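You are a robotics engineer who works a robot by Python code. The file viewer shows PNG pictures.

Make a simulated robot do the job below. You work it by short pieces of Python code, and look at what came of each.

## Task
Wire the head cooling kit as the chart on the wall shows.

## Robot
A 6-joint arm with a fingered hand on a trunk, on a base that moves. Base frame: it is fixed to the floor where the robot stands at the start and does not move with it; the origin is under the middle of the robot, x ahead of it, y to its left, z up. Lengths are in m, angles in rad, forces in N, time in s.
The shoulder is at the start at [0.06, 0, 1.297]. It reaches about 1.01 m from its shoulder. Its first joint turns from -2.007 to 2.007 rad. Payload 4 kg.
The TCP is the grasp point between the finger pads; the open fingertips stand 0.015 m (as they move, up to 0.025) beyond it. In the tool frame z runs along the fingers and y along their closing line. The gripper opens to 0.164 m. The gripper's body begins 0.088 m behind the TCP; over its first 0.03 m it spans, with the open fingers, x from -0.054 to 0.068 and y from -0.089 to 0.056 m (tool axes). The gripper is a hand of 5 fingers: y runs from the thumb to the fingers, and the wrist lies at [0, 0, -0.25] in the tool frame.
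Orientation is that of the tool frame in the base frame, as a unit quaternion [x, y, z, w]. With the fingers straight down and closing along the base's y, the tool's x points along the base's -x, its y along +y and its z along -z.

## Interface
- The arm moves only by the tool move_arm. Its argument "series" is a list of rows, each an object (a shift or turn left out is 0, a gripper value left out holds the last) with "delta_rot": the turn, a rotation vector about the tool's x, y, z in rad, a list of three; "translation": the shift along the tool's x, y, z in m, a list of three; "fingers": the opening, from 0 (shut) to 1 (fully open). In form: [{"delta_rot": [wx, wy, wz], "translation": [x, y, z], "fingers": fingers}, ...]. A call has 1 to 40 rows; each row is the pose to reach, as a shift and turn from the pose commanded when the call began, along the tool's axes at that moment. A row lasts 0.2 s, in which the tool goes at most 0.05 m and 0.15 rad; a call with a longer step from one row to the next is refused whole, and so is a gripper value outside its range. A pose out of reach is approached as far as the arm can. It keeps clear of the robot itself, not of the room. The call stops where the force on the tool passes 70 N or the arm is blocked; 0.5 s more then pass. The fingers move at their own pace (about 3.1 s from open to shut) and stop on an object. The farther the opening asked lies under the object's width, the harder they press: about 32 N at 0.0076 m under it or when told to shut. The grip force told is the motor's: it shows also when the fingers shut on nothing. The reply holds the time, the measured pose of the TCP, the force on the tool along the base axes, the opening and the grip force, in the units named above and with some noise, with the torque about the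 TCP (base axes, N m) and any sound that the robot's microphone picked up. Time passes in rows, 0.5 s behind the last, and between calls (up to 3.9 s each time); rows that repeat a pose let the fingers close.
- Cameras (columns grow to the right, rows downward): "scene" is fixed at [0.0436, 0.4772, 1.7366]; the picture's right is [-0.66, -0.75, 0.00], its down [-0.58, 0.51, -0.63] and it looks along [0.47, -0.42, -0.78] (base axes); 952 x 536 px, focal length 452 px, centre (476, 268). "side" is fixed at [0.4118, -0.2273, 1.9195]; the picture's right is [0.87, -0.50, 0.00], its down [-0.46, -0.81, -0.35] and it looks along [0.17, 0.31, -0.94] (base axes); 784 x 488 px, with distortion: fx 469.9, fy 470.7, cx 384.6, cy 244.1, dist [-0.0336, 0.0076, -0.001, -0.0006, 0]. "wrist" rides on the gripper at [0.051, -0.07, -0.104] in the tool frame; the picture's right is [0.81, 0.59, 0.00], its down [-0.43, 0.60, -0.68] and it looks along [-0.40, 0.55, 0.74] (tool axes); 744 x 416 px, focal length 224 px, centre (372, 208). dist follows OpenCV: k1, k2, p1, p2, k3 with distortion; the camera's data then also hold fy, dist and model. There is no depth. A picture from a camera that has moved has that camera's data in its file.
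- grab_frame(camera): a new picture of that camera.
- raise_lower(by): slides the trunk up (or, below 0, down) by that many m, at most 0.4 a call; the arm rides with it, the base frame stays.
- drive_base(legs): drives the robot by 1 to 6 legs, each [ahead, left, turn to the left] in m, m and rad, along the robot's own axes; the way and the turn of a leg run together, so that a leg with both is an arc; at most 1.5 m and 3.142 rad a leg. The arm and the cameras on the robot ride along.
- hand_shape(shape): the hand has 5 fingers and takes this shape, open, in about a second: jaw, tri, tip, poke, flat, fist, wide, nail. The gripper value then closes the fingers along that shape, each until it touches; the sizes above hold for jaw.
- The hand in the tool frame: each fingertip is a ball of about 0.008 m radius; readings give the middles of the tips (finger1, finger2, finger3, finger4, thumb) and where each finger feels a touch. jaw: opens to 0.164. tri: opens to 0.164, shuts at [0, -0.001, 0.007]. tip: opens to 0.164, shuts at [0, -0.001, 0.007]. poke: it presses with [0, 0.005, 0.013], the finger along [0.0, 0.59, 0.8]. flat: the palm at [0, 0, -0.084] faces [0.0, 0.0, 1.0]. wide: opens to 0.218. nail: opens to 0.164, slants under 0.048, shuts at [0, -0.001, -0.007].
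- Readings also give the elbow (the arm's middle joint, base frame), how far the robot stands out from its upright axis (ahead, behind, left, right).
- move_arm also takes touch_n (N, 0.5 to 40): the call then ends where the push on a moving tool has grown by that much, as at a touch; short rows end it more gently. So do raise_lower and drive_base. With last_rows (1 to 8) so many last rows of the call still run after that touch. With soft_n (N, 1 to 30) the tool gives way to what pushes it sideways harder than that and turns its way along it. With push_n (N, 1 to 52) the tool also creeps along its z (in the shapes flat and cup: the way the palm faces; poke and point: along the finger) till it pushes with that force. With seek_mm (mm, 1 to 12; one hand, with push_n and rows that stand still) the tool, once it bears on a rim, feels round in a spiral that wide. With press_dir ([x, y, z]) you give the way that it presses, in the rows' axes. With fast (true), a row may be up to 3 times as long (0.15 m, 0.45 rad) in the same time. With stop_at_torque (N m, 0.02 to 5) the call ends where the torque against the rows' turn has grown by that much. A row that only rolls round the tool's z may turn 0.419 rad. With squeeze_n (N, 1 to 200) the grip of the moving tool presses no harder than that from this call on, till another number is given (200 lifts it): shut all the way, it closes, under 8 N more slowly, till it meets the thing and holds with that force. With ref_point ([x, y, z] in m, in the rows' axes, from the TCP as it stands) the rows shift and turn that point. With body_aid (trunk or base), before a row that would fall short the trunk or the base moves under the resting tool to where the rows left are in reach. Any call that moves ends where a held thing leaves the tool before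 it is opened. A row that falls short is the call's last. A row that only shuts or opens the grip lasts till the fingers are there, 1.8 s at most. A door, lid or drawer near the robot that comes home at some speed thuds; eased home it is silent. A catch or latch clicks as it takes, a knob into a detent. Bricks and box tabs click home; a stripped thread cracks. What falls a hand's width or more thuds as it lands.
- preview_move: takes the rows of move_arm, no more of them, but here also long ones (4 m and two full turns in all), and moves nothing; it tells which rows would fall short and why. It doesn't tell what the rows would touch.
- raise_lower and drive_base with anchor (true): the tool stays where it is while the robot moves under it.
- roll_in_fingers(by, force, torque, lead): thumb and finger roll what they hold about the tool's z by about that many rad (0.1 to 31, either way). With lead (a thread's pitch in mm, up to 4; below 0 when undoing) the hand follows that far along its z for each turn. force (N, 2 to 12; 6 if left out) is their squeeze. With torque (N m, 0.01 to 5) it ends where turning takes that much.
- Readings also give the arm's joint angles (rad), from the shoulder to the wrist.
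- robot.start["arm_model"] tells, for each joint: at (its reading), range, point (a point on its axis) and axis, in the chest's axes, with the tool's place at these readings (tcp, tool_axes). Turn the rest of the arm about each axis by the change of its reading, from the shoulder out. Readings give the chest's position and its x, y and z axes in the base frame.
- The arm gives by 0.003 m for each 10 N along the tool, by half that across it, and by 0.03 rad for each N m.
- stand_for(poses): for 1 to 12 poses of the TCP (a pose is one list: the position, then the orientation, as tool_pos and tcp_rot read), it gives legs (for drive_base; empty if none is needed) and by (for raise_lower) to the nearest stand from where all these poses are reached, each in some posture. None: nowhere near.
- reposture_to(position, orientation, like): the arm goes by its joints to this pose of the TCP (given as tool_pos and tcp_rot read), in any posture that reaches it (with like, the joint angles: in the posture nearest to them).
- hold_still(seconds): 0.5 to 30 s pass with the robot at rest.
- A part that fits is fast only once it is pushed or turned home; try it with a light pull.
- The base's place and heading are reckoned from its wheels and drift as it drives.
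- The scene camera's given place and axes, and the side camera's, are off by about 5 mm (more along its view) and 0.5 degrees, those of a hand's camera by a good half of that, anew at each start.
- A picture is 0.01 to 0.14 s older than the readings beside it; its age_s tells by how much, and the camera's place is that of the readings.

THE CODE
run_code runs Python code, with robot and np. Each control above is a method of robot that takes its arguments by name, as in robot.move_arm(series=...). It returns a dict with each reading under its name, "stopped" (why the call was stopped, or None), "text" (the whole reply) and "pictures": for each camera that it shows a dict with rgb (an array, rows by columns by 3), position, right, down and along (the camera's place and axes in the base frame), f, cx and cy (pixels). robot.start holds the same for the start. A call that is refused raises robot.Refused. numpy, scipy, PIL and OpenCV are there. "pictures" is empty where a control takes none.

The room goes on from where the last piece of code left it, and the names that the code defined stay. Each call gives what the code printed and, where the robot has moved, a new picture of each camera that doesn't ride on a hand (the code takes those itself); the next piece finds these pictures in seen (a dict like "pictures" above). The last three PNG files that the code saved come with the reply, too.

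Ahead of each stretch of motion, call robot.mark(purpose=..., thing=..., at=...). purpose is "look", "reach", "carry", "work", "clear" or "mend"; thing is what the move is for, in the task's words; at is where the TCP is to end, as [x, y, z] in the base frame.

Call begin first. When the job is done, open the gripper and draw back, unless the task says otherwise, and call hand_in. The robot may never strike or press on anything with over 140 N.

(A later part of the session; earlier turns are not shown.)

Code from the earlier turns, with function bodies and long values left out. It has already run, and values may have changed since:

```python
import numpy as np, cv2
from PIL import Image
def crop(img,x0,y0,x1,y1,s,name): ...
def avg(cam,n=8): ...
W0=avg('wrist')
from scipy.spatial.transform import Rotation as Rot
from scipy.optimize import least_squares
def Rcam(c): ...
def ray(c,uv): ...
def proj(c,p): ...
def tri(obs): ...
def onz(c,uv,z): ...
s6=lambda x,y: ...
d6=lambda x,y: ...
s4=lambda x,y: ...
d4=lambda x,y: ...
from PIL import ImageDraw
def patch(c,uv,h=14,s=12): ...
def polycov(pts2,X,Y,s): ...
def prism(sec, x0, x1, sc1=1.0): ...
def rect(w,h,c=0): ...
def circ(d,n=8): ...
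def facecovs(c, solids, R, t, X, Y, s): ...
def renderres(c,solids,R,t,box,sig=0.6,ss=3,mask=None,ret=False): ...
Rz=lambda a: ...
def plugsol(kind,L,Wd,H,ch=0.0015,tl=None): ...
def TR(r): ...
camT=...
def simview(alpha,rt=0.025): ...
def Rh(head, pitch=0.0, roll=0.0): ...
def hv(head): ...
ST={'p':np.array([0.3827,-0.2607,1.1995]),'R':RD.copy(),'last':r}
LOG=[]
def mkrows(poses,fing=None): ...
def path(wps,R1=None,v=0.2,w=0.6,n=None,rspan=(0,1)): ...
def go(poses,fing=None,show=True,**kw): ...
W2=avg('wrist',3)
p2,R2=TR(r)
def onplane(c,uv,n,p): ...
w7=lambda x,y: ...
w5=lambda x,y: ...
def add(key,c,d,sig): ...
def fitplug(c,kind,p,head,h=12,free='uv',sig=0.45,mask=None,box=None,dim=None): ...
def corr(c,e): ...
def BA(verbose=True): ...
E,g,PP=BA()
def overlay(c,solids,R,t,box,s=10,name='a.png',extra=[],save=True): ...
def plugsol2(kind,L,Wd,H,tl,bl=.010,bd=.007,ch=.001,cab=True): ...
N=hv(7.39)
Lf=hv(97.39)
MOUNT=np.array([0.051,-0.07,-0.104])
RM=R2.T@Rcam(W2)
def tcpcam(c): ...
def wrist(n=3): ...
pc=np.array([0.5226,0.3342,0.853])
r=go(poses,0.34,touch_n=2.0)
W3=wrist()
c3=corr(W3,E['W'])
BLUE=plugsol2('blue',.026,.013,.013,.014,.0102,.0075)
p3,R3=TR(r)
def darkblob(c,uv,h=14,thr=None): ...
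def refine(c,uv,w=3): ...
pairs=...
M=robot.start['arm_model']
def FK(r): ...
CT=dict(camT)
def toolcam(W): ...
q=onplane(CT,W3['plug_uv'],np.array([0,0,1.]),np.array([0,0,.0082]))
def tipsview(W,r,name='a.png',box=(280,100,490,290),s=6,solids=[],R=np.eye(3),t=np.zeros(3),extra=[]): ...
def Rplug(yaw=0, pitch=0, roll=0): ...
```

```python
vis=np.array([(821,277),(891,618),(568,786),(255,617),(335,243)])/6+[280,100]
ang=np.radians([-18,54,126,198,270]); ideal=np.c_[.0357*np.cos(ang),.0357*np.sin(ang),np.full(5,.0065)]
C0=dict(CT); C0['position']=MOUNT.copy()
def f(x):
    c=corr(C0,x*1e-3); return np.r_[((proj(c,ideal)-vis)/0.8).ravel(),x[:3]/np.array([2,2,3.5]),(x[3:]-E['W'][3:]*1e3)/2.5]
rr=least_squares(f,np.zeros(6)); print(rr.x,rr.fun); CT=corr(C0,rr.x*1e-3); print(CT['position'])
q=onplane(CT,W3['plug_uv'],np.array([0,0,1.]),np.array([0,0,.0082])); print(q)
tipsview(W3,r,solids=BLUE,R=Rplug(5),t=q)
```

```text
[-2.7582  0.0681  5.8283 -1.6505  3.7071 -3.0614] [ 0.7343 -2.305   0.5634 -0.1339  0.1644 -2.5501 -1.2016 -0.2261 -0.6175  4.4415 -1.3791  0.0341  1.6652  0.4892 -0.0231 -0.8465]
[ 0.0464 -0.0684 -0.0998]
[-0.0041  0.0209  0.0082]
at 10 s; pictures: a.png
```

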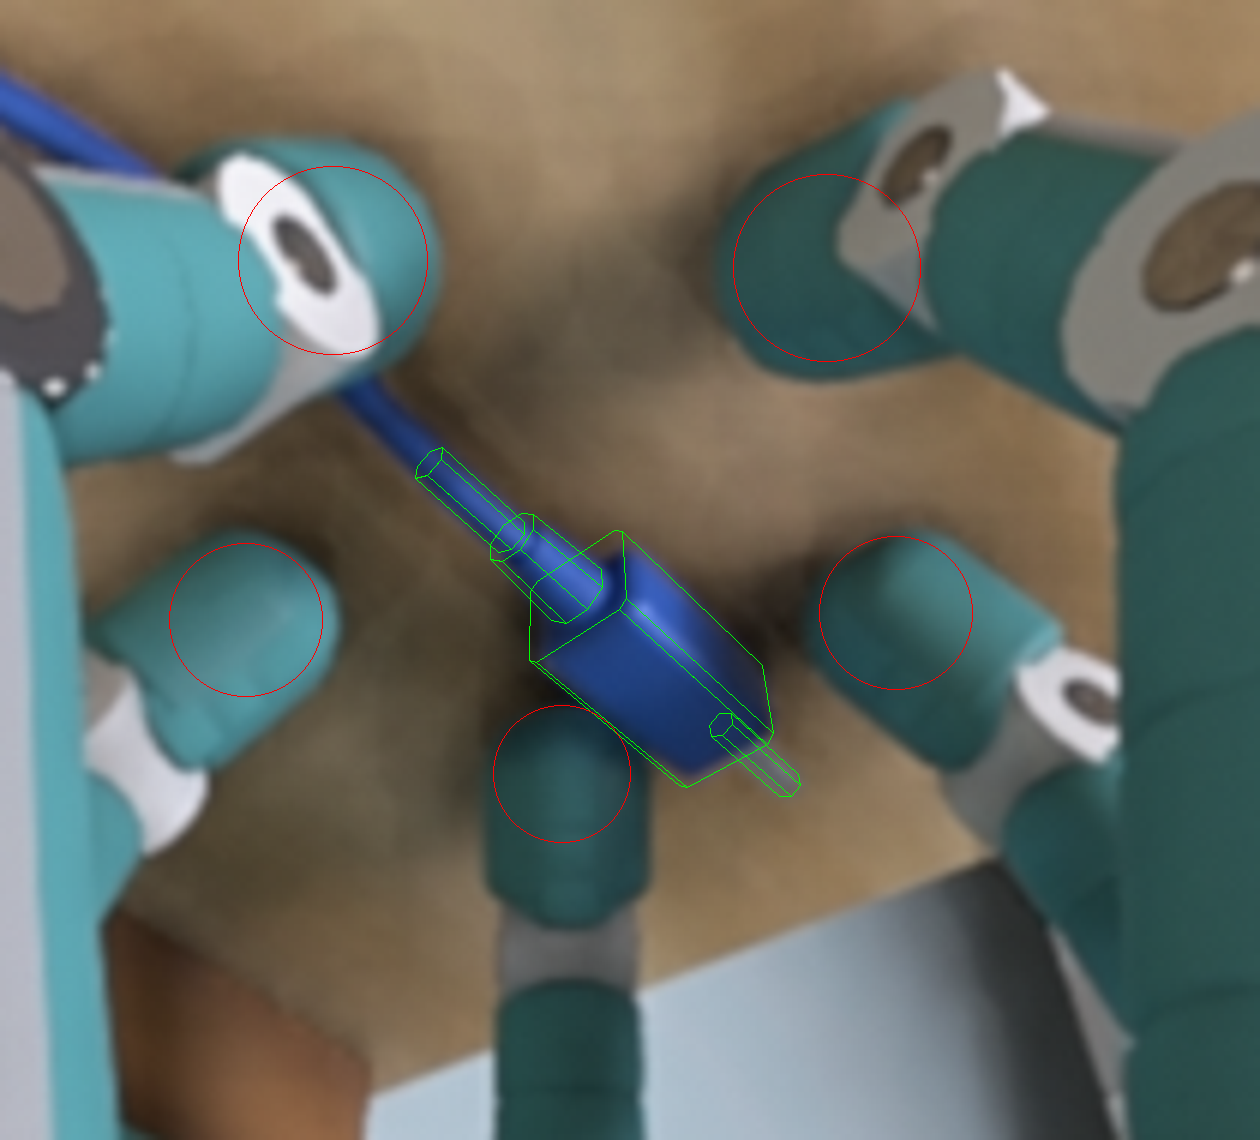

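```python
CT=corr(C0,np.array([-2.4,0.3,3.0,-2.0,3.7,-2.0])*1e-3); print(CT['position'],onplane(CT,W3['plug_uv'],np.array([0,0,1.]),np.array([0,0,.0082])))
a=ST['p']-0.0052*hv(97)+[0,0,0.0008]-0.001*hv(187)
robot.mark(purpose='reach',thing='blue lead, left plug',at=a.tolist())
poses=[(ST['p']*.5+a*.5+[0,0,.0004],Rh(97)),(a,Rh(97)),(a,Rh(97)),(a,Rh(97)),(a,Rh(97))]
r=go(poses,[0.34,0.30,0.14,0.14,0.14])
W4=wrist(); tipsview(W4,r)
```

```text
[ 0.0477 -0.0696 -0.102 ] [-0.0038  0.0216  0.0082]
time_s: 13.4
tool_pos: [0.5245, 0.3024, 0.8667]
tcp_rot: [-0.062, 0.998, -0.002, 0.0]
force: [1.0, -0.1, 0.0]
mean force: [-0.08, -0.1, -0.01]
torque: [-0.02, 0.0, 0.0]
width: 0.0227
finger_force: 0.0
shape: jaw
fingertips: [[0.0184, -0.0056, 0.0068], [0.0136, 0.0174, 0.0071], [-0.0138, 0.0164, 0.0072], [-0.0178, -0.006, 0.0054], [0.0, -0.019, 0.007]]
touch: [-, [0.0063, 0.0174, 0.0076], [-0.0077, 0.0175, 0.0092], -, -]
joint angles: [-0.578, 1.011, 0.0, 1.618, -0.003, 0.511, -1.114]
elbow: [0.3284, 0.1742, 1.4539]
joints allow a turn about the tool's z of: [4.014, -1.92]
trunk travel left (down, up): [-0.825, 0.165]
robot x, y, heading: [0.0018, -0.0023, -0.0]
stands out: [0.589, 0.308, 0.363, 0.308]
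chest position: [0.0022, 0.0025, 1.2968]
chest axes: [[1.0, 0.0, -0.0016], [0.0, 1.0, -0.0021], [0.0016, 0.0021, 1.0]]
stopped in row 5: the held thing left the tool; the commanded pose is now the measured one
cmd err mm [-0.9263 -1.8606  0.9   ] rot err deg [-0.2288 -0.014   0.1098]
at 14 s; pictures: scene, side, a.png
```

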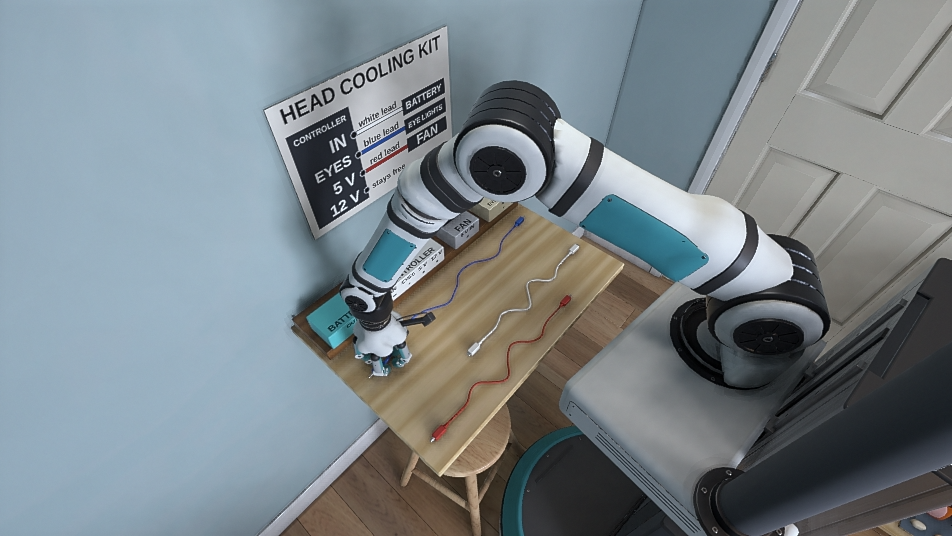

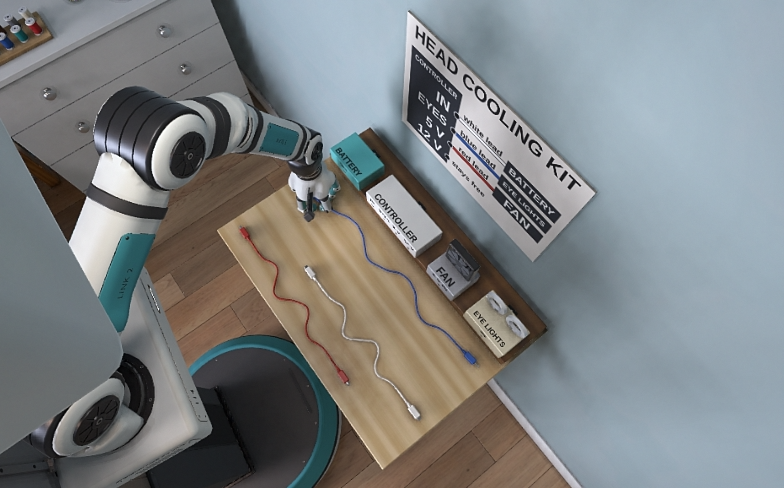

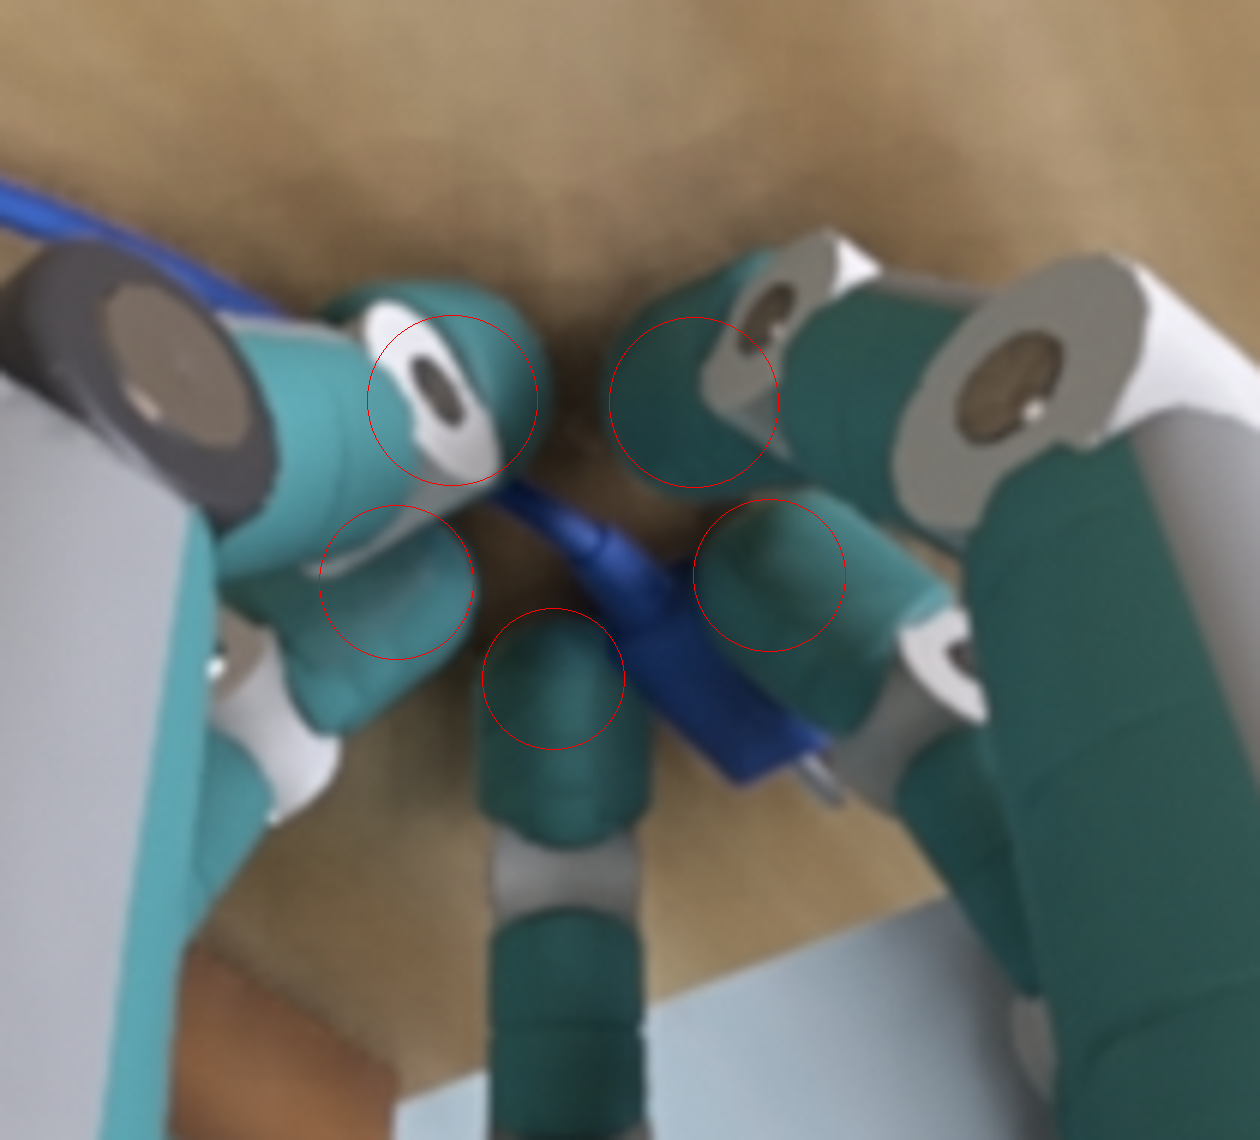

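```python
def fingermask(W,box,er=3):
    I=W['rgb'][box[1]:box[3],box[0]:box[2]].astype(int)
    teal=(I[...,1]>I[...,0]+10)&(I[...,2]<I[...,1]+18)&(I[...,2]>I[...,0]+5)
    return cv2.erode((~teal).astype(np.uint8),np.ones((er,er)))
box=(374,183,426,240)
m=fingermask(W4,box); yy,xx=np.mgrid[box[1]:box[3],box[0]:box[2]]
m[(xx>418)&(yy<231)]=0; m[(xx>405)&(yy<215)]=0
c=toolcam(W4)
for dims in ((.026,.013,.013),(.025,.012,.012),(.026,.012,.012)):
    sol=plugsol2('blue',*dims,.014,.0102,.0072,ch=.0012,cab=False)
    un=lambda x:(c,sol,Rplug(x[3]*2,0),np.array([0,.026,.009])+x[:3]*1e-3,box)
    rr=least_squares(lambda x:renderres(*un(x),sig=0.6,mask=m),np.zeros(4),loss='soft_l1',f_scale=8,max_nfev=25)
    print(dims,un(rr.x)[3],rr.x[3]*2,rr.cost)
overlay(*un(rr.x),s=18)
```

```text
(0.026, 0.013, 0.013) [0.0017 0.0232 0.0061] 2.1149698753402144 96782.81918163135
(0.025, 0.012, 0.012) [0.0034 0.0191 0.0012] 2.8084837702679204 93625.49048856564
(0.026, 0.012, 0.012) [0.0024 0.021  0.0034] 2.849221334215177 92358.11895313859
at 14 s; pictures: a.png
```

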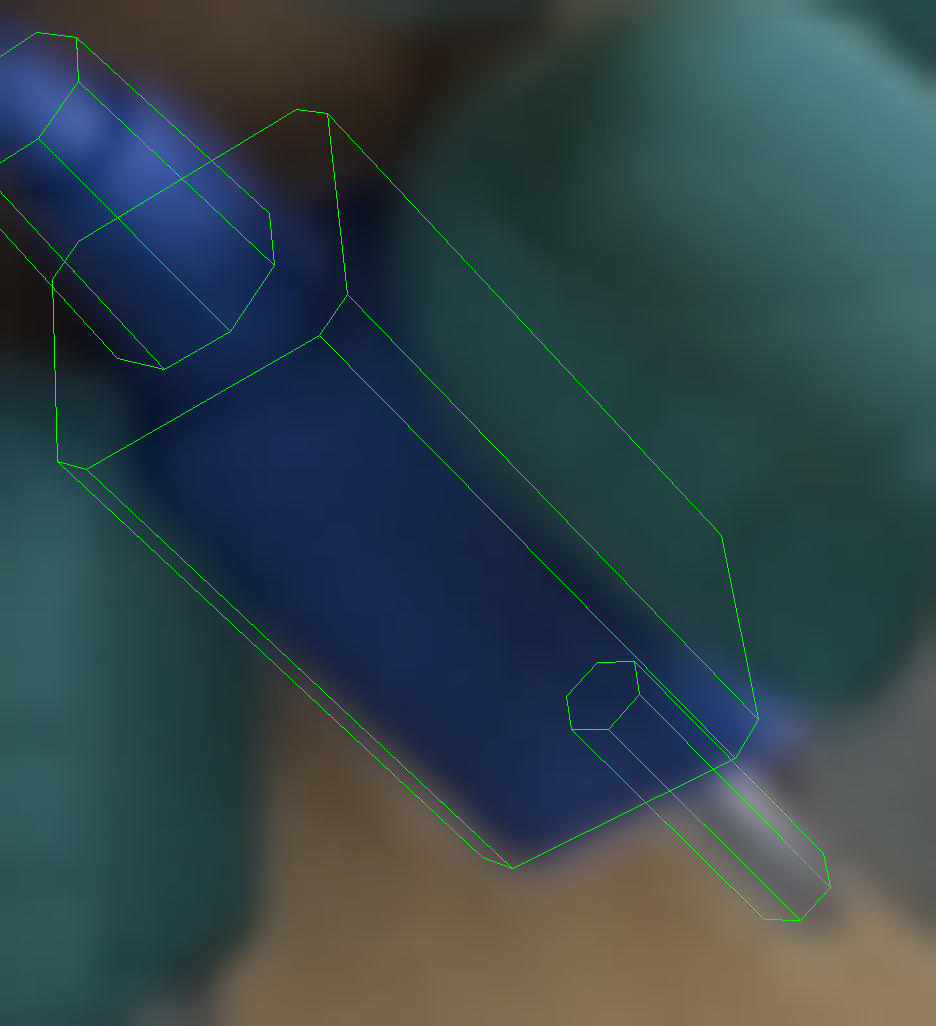

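```python
HN=7.39
p=ST['p'].copy()
sk=PP['sEYES']+[0,0,.002]
goal=sk-0.068*N+0.011*Lf+[0,0,0.007]
robot.mark(purpose='carry',thing='blue lead, left plug',at=goal.tolist())
poses=[(p,Rh(97)),(p+[0,0,.001],Rh(97)),(p+[0,0,.005],Rh(97))]
sv=dict(ST); ST['p']=p+[0,0,.005]
more=path([p+[-.002,-.008,.028],sk-0.098*N+0.075*Lf+[0,0,0.018],sk-0.086*N+0.028*Lf+[0,0,0.009],goal],Rh(HN),n=17,rspan=(0.05,0.85))
ST.update(sv); poses+=more
print([round(0.6485-q@N,3) for q,_ in poses])
r=go(poses,0.10)
W5=wrist(); tipsview(W5,r); crop(W5['rgb'],0,0,744,416,2,'c.png')
```

```text
[np.float64(0.089), np.float64(0.089), np.float64(0.089), np.float64(0.09), np.float64(0.09), np.float64(0.091), np.float64(0.093), np.float64(0.093), np.float64(0.095), np.float64(0.096), np.float64(0.097), np.float64(0.098), np.float64(0.098), np.float64(0.095), np.float64(0.091), np.float64(0.086), np.float64(0.08), np.float64(0.073), np.float64(0.069), np.float64(0.068)]
Traceback (most recent call last):
  File "code19", line 12, in <module>
    r=go(poses,0.10)
  File "code8", line 31, in go
    r=robot.move_arm(series=rows,**kw); LOG.append(r); ST['last']=r
Refused: row 8 steps farther than a row can; nothing moved
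at 14 s; pictures: scene, side
```

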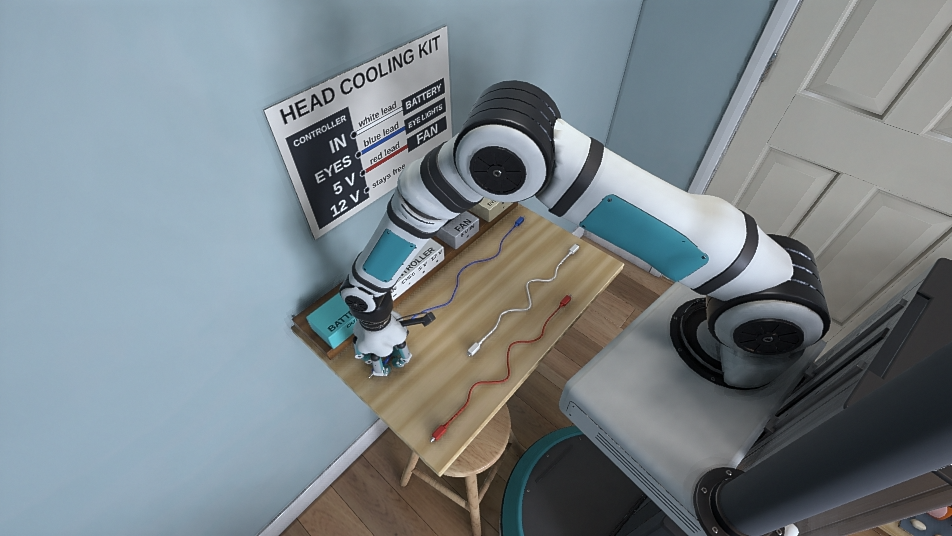

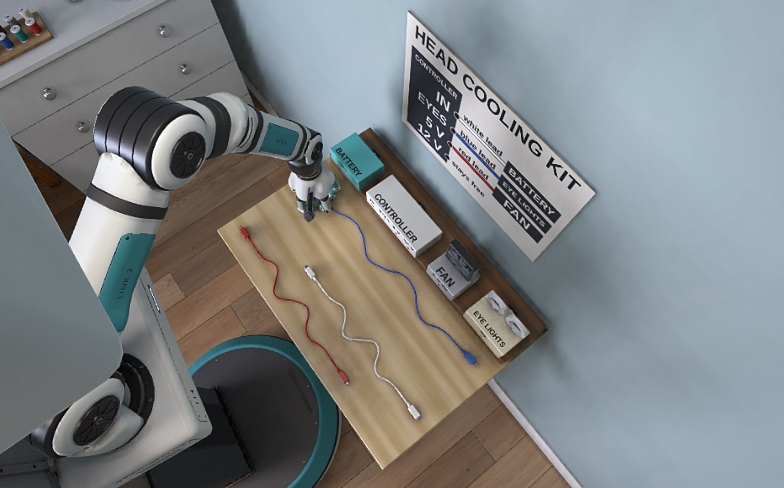

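```python
def chain(pre,*a,**k):
    sv=dict(ST); ST['p'],ST['R']=pre[-1]
    try: more=path(*a,**k)
    finally: ST.update(sv)
    return pre+more
def steps(poses):
    q=[(ST['p'],ST['R'])]+poses
    return max(np.linalg.norm(b[0]-a[0]) for a,b in zip(q,q[1:])),max(np.linalg.norm(Rot.from_matrix(a[1].T@b[1]).as_rotvec()) for a,b in zip(q,q[1:]))
poses=chain([(p,Rh(97)),(p+[0,0,.002],Rh(97))],[p+[-.002,-.005,.028],sk-0.098*N+0.075*Lf+[0,0,0.018],sk-0.086*N+0.028*Lf+[0,0,0.009],goal],Rh(HN),n=19,rspan=(0.08,0.9))
print(steps(poses))
r=go(poses,0.10)
W5=wrist(); tipsview(W5,r); crop(W5['rgb'],0,0,744,416,2,'c.png')
```

```text
(np.float64(0.014735779018775375), np.float64(0.13384591721969372))
time_s: 15.9
tool_pos: [0.5235, 0.3025, 0.8837]
tcp_rot: [-0.035, 0.999, -0.003, 0.0]
force: [-0.3, 0.6, 0.0]
torque: [0.03, 0.03, 0.02]
width: 0.0165
finger_force: 0.1
shape: jaw
fingertips: [[0.0149, -0.0042, 0.0058], [0.0127, 0.0138, 0.0087], [-0.013, 0.0149, 0.0086], [-0.0151, -0.0051, 0.007], [0.0002, -0.0184, 0.007]]
touch: [-, [0.0082, 0.0153, 0.0083], [-0.0071, 0.0135, 0.0077], -, -]
joint angles: [-0.578, 0.969, 0.0, 1.642, -0.005, 0.531, -1.058]
elbow: [0.321, 0.1713, 1.4623]
joints allow a turn about the tool's z of: [4.014, -1.92]
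trunk travel left (down, up): [-0.825, 0.165]
robot x, y, heading: [0.0018, -0.0023, -0.0]
stands out: [0.585, 0.308, 0.363, 0.308]
chest position: [0.0025, 0.0029, 1.2968]
chest axes: [[1.0, 0.0, -0.0019], [0.0, 1.0, -0.0024], [0.0019, 0.0024, 1.0]]
stopped in row 7: the held thing left the tool; the commanded pose is now the measured one
cmd err mm [-40.2835 135.7847 -20.6986] rot err deg [-0.2847  0.2502 86.6228]
at 16 s; pictures: scene, side, a.png, c.png
```

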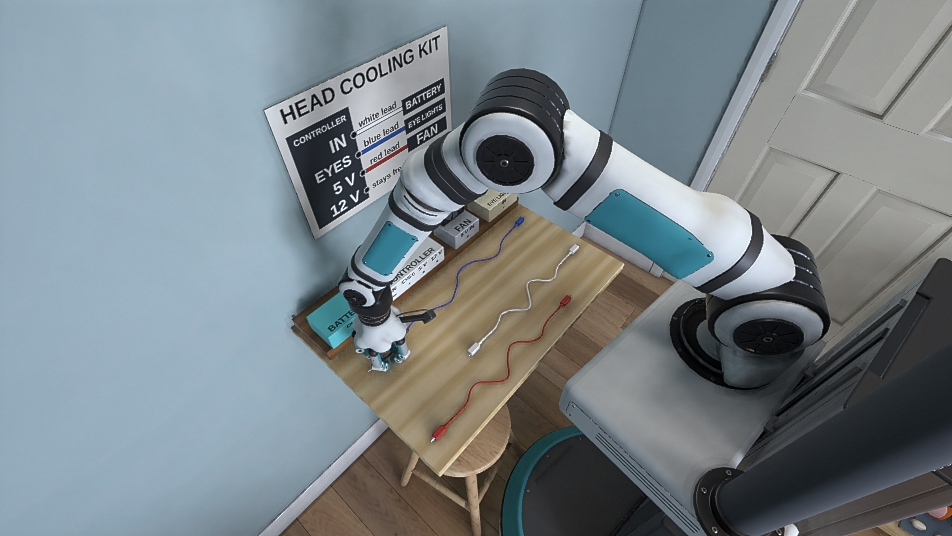

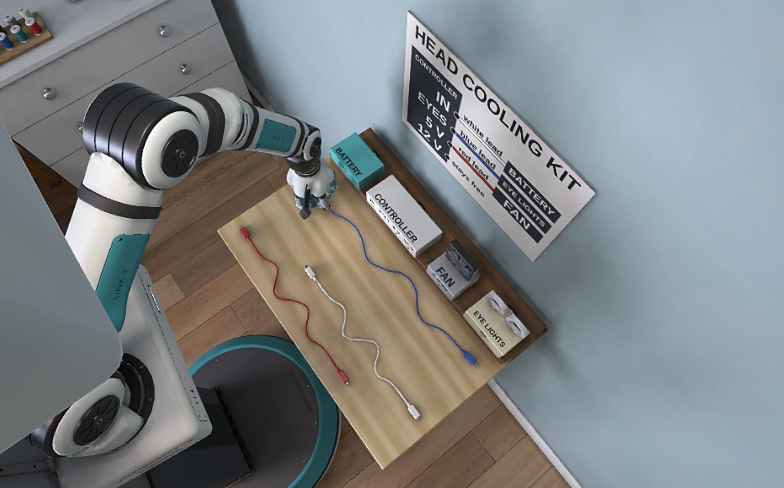

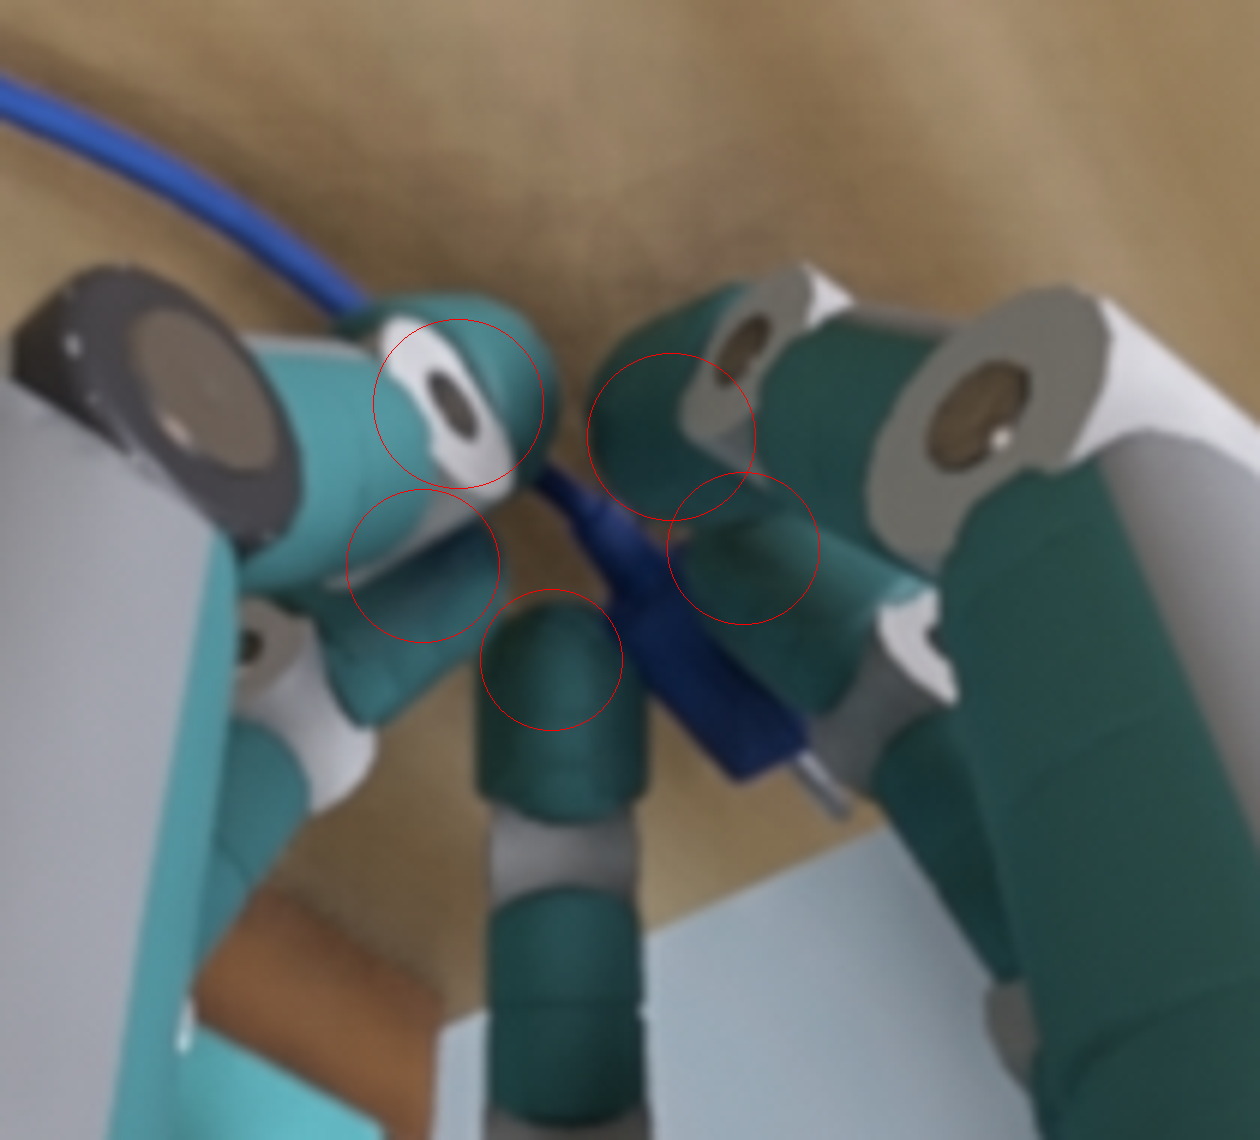

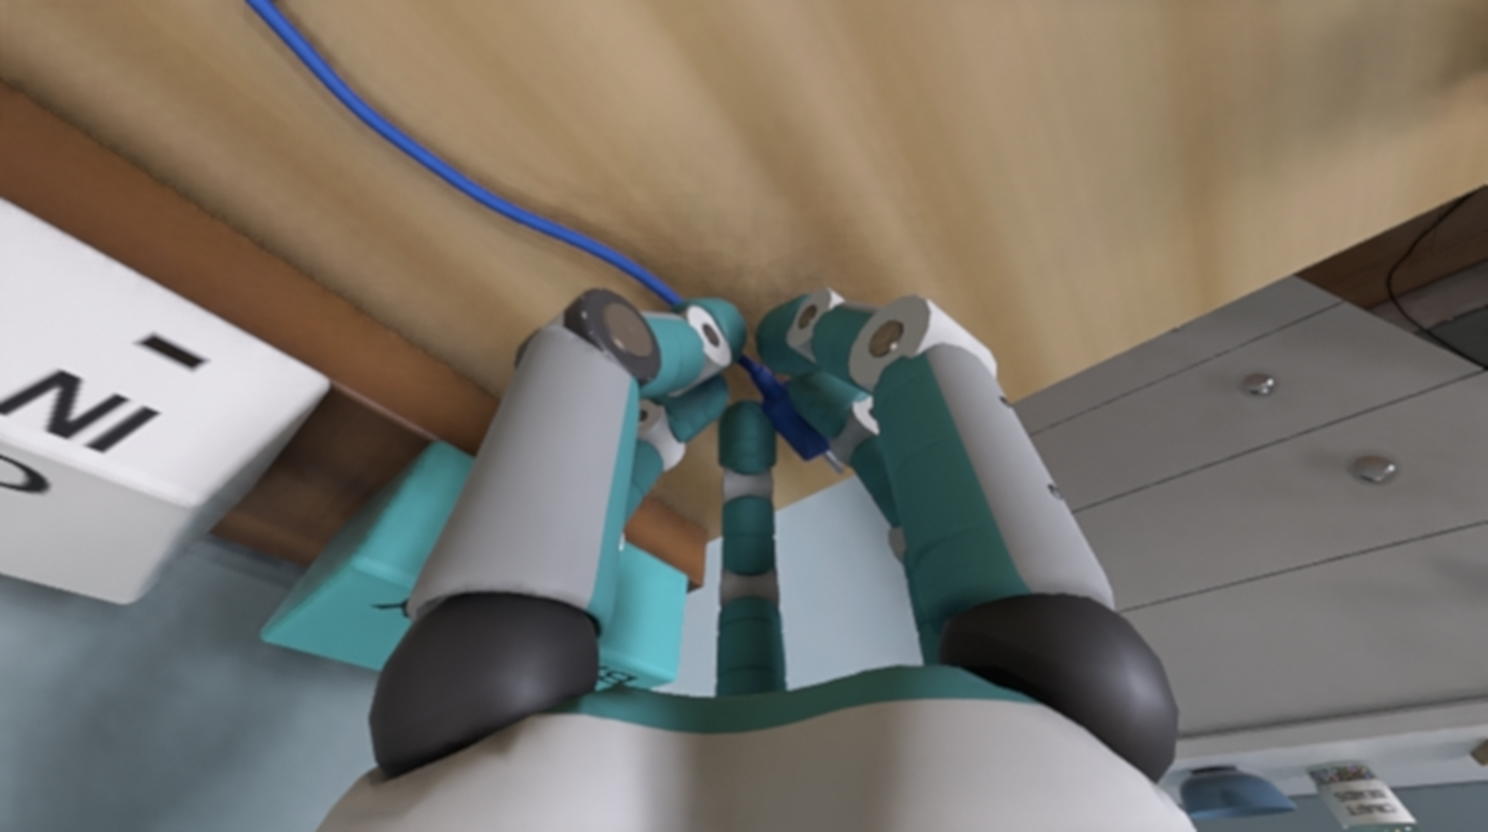

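```python
c6=lambda x,y:np.array([280+x/6,100+y/6])
for nm,ptsx in (('W4',[(838,801),(592,540)]),('W5',[(846,815),(585,512)])):
    a,b=[onplane(CT,c6(*k),np.array([1.,0,0]),np.zeros(3)) for k in ptsx]
    print(nm,a,b,np.linalg.norm(a-b),np.degrees(np.arctan2(b[2]-a[2],a[1]-b[1])))
box=(360,165,440,245)
ims=[]
for W in (W4,W5):
    g=(255*(W['rgb']/255.)**0.6).astype(np.uint8)
    ims.append(np.array(Image.fromarray(g).crop(box).resize((800,800),Image.BICUBIC)))
Image.fromarray(np.hstack(ims)).save('a.png')
```

```text
W4 [0.     0.0608 0.0132] [0.     0.0042 0.0097] 0.056706512104323044 -3.451194404138254
W5 [0.     0.0627 0.0121] [0.     0.0031 0.0134] 0.059643473379253915 1.264849581887772
at 16 s; pictures: a.png
```

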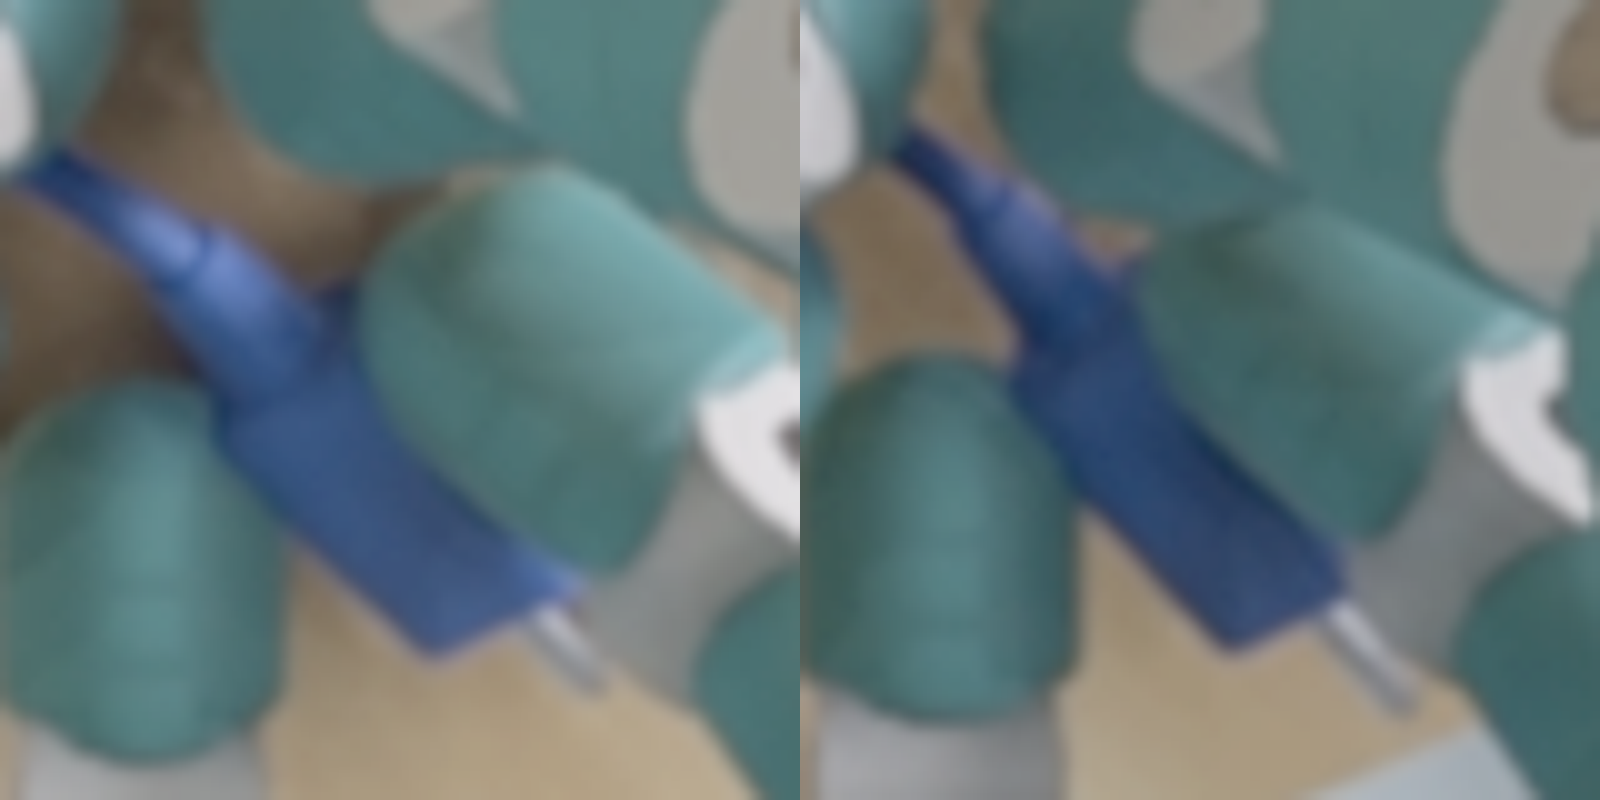

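```python
c10=lambda x,y:np.array([360+x/10,165+y/10])
def keyp(L=.026,Wd=.0125,H=.0125,tl=.014,bl=.010):
    e=.0005
    return {'tip':np.array([L/2+tl,0,0]),'ftf':np.array([L/2-e,-Wd/2+e,H/2-e]),'rtf':np.array([-L/2+e,-Wd/2+e,H/2-e]),'boot':np.array([-L/2-bl,0,0]),'rbn':np.array([-L/2+e,Wd/2-e,-H/2+e]),'ftn':np.array([L/2-e,Wd/2-e,H/2-e])}
def pnp(obs,KP,prior,sg):
    def f(x):
        R=Rplug(*x[3:6]); t=x[:3]*1e-3
        res=[(proj(CT,R@KP[k]+t)-uv)/s for k,(uv,s) in obs.items()]
        xp=t[0]+(0.016-t[1])*np.tan(np.radians(x[3]))
        return np.r_[np.concatenate(res),(np.array([xp*1e3,x[2],x[3],x[4],x[5]])-prior)/sg]
    rr=least_squares(f,np.array([0,26,9,0,0,0.])); sd=np.sqrt(np.diag(np.linalg.inv(rr.jac.T@rr.jac)))
    R=Rplug(*rr.x[3:6]);t=rr.x[:3]*1e-3
    print('c mm',rr.x[:3],'ypr',rr.x[3:],'sd',sd,'tip',R@KP['tip']+t,'res',np.round(rr.fun,1)); return R,t
o4={'tip':(c10(597,686),.6),'ftf':(c10(435,662),.5),'rtf':(c10(213,425),1),'boot':(c10(183,250),1),'rbn':(c10(350,283),1.5),'ftn':(c10(555,590),2)}
o5={'tip':(c10(607,706),.6),'ftf':(c10(432,657),.5),'rtf':(c10(213,375),1),'boot':(c10(183,207),1),'rbn':(c10(338,258),1.5),'ftn':(c10(540,585),2)}
for o in (o4,o5):
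    pnp(o,keyp(),np.array([0,9.5,0,0,0]),np.array([1.5,2,10,15,3]))
pnp(o4,keyp(),np.array([0,9.5,0,0,0]),np.array([3,1,10,.1,.1]))
Rp,tp=pnp(o5,keyp(),np.array([0,9.5,0,0,0]),np.array([1.5,3,10,15,3]))
BLUE=plugsol2('blue',.026,.0125,.0125,.014,.010,.0072,ch=.001,cab=False)
overlay(toolcam(W5),BLUE,Rp,tp,(360,165,440,245),12)
```

```text
c mm [ 0.4355 28.6749 10.6517] ypr [ 3.7119  5.2806 -0.9256] sd [0.6867 1.335  1.4648 0.9464 1.5271 2.4326] tip [0.0022 0.0555 0.0082] res [ 0.5  0.1 -0.8 -0.1  0.2  1.8  0.3 -0.6  0.  -1.8  0.7 -0.  -0.3  0.6  0.4  0.4 -0.3]
c mm [ 1.0586 27.692  11.1991] ypr [ 4.6608 14.5769 -2.4446] sd [0.6453 1.2639 1.3898 1.0784 1.8918 2.5229] tip [0.0032 0.0537 0.0044] res [ 0.4  0.3 -0.9 -0.4 -0.6  2.4  0.3 -0.7  1.1 -1.6  1.4 -0.4  0.1  0.8  0.5  1.  -0.8]
c mm [ 1.406  27.0337  8.3764] ypr [ 2.0919  0.0314 -0.    ] sd [0.4715 0.8577 0.8547 0.7801 0.0997 0.1   ] tip [0.0024 0.054  0.0084] res [-0.7 -2.2 -0.9 -0.2  0.8  3.2  1.   0.7  0.4 -1.6  0.9  0.1  0.3 -1.1  0.2  0.3 -0. ]
c mm [ 0.8068 28.2193 11.7992] ypr [ 4.8515 15.0545 -2.4597] sd [0.7321 1.4585 1.6168 1.1246 2.0325 2.5334] tip [0.003  0.0542 0.0048] res [ 0.4  0.3 -0.9 -0.5 -0.5  2.4  0.3 -0.6  1.1 -1.5  1.3 -0.4 -0.2  0.8  0.5  1.  -0.8]
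at 16 s; pictures: a.png
```

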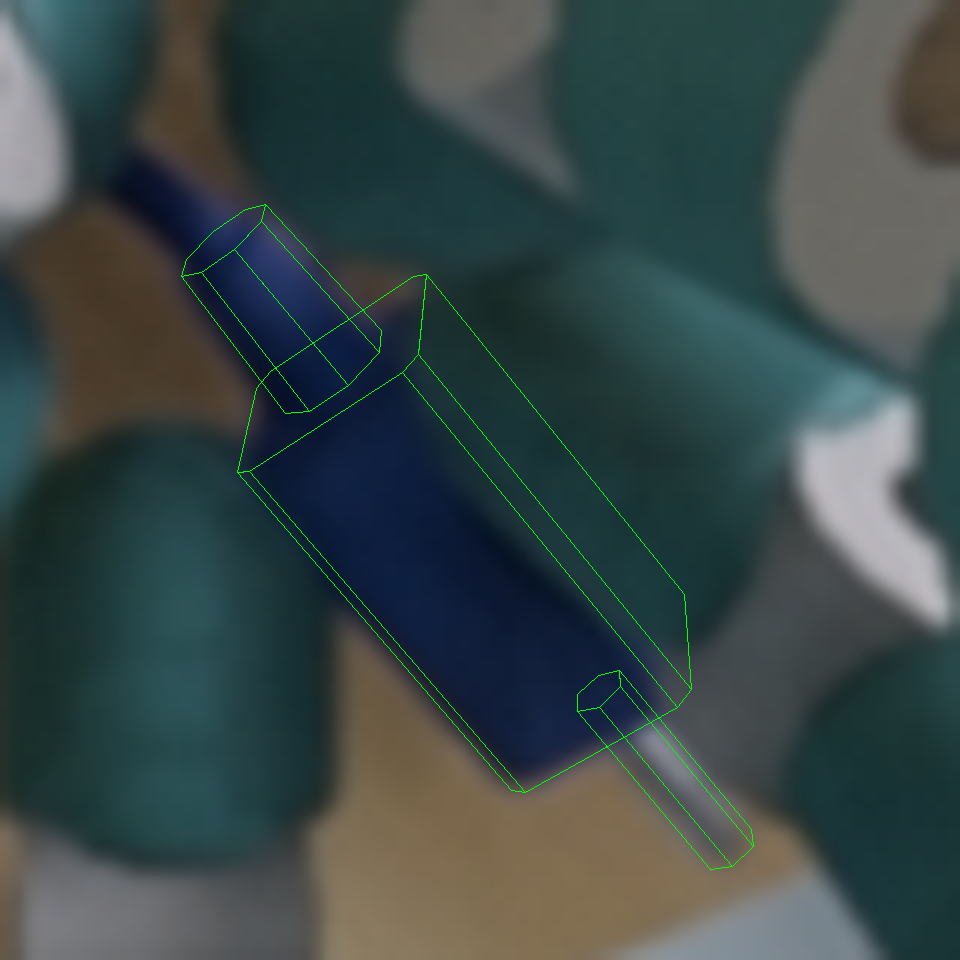

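```python
p=ST['p'].copy()
goal=sk-0.067*N+0.007*Lf+[0,0,0.003]
robot.mark(purpose='carry',thing='blue lead, left plug',at=goal.tolist())
poses=path([sk-0.098*N+0.085*Lf+[0,0,0.010],sk-0.086*N+0.025*Lf+[0,0,0.005],goal],Rh(5.5),n=18,rspan=(0.0,0.88))
print(steps(poses))
r=go(poses)
W6=wrist(); tipsview(W6,r); crop(W6['rgb'],0,0,744,416,2,'c.png')
```

```text
(np.float64(0.012501674924274741), np.float64(0.13003820568731503))
time_s: 20.2
tool_pos: [0.5644, 0.1632, 0.9016]
tcp_rot: [0.672, 0.741, 0.0, -0.002]
force: [0.0, -0.4, 0.0]
torque: [-0.02, 0.0, -0.01]
width: 0.0164
finger_force: 0.0
shape: jaw
fingertips: [[0.015, -0.0049, 0.0058], [0.0122, 0.0128, 0.0068], [-0.0116, 0.0137, 0.007], [-0.0151, -0.0051, 0.007], [0.0003, -0.0166, 0.0072]]
touch: [-, [0.0069, 0.0142, 0.0069], [-0.0064, 0.0129, 0.0067], -, -]
joint angles: [-0.307, 0.894, 0.0, 1.745, 0.012, 0.504, 0.199]
elbow: [0.3424, 0.0897, 1.485]
joints allow a turn about the tool's z of: [2.793, -3.142]
trunk travel left (down, up): [-0.825, 0.165]
robot x, y, heading: [0.0018, -0.0023, -0.0]
stands out: [0.623, 0.308, 0.308, 0.308]
chest position: [0.002, 0.0021, 1.296]
chest axes: [[1.0, 0.0, -0.0019], [0.0, 1.0, -0.0016], [0.0019, 0.0016, 1.0]]
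cmd err mm [-0.8896  0.3228  1.2014] rot err deg [0.154  0.1696 0.0913]
at 20 s; pictures: scene, side, a.png, c.png
```

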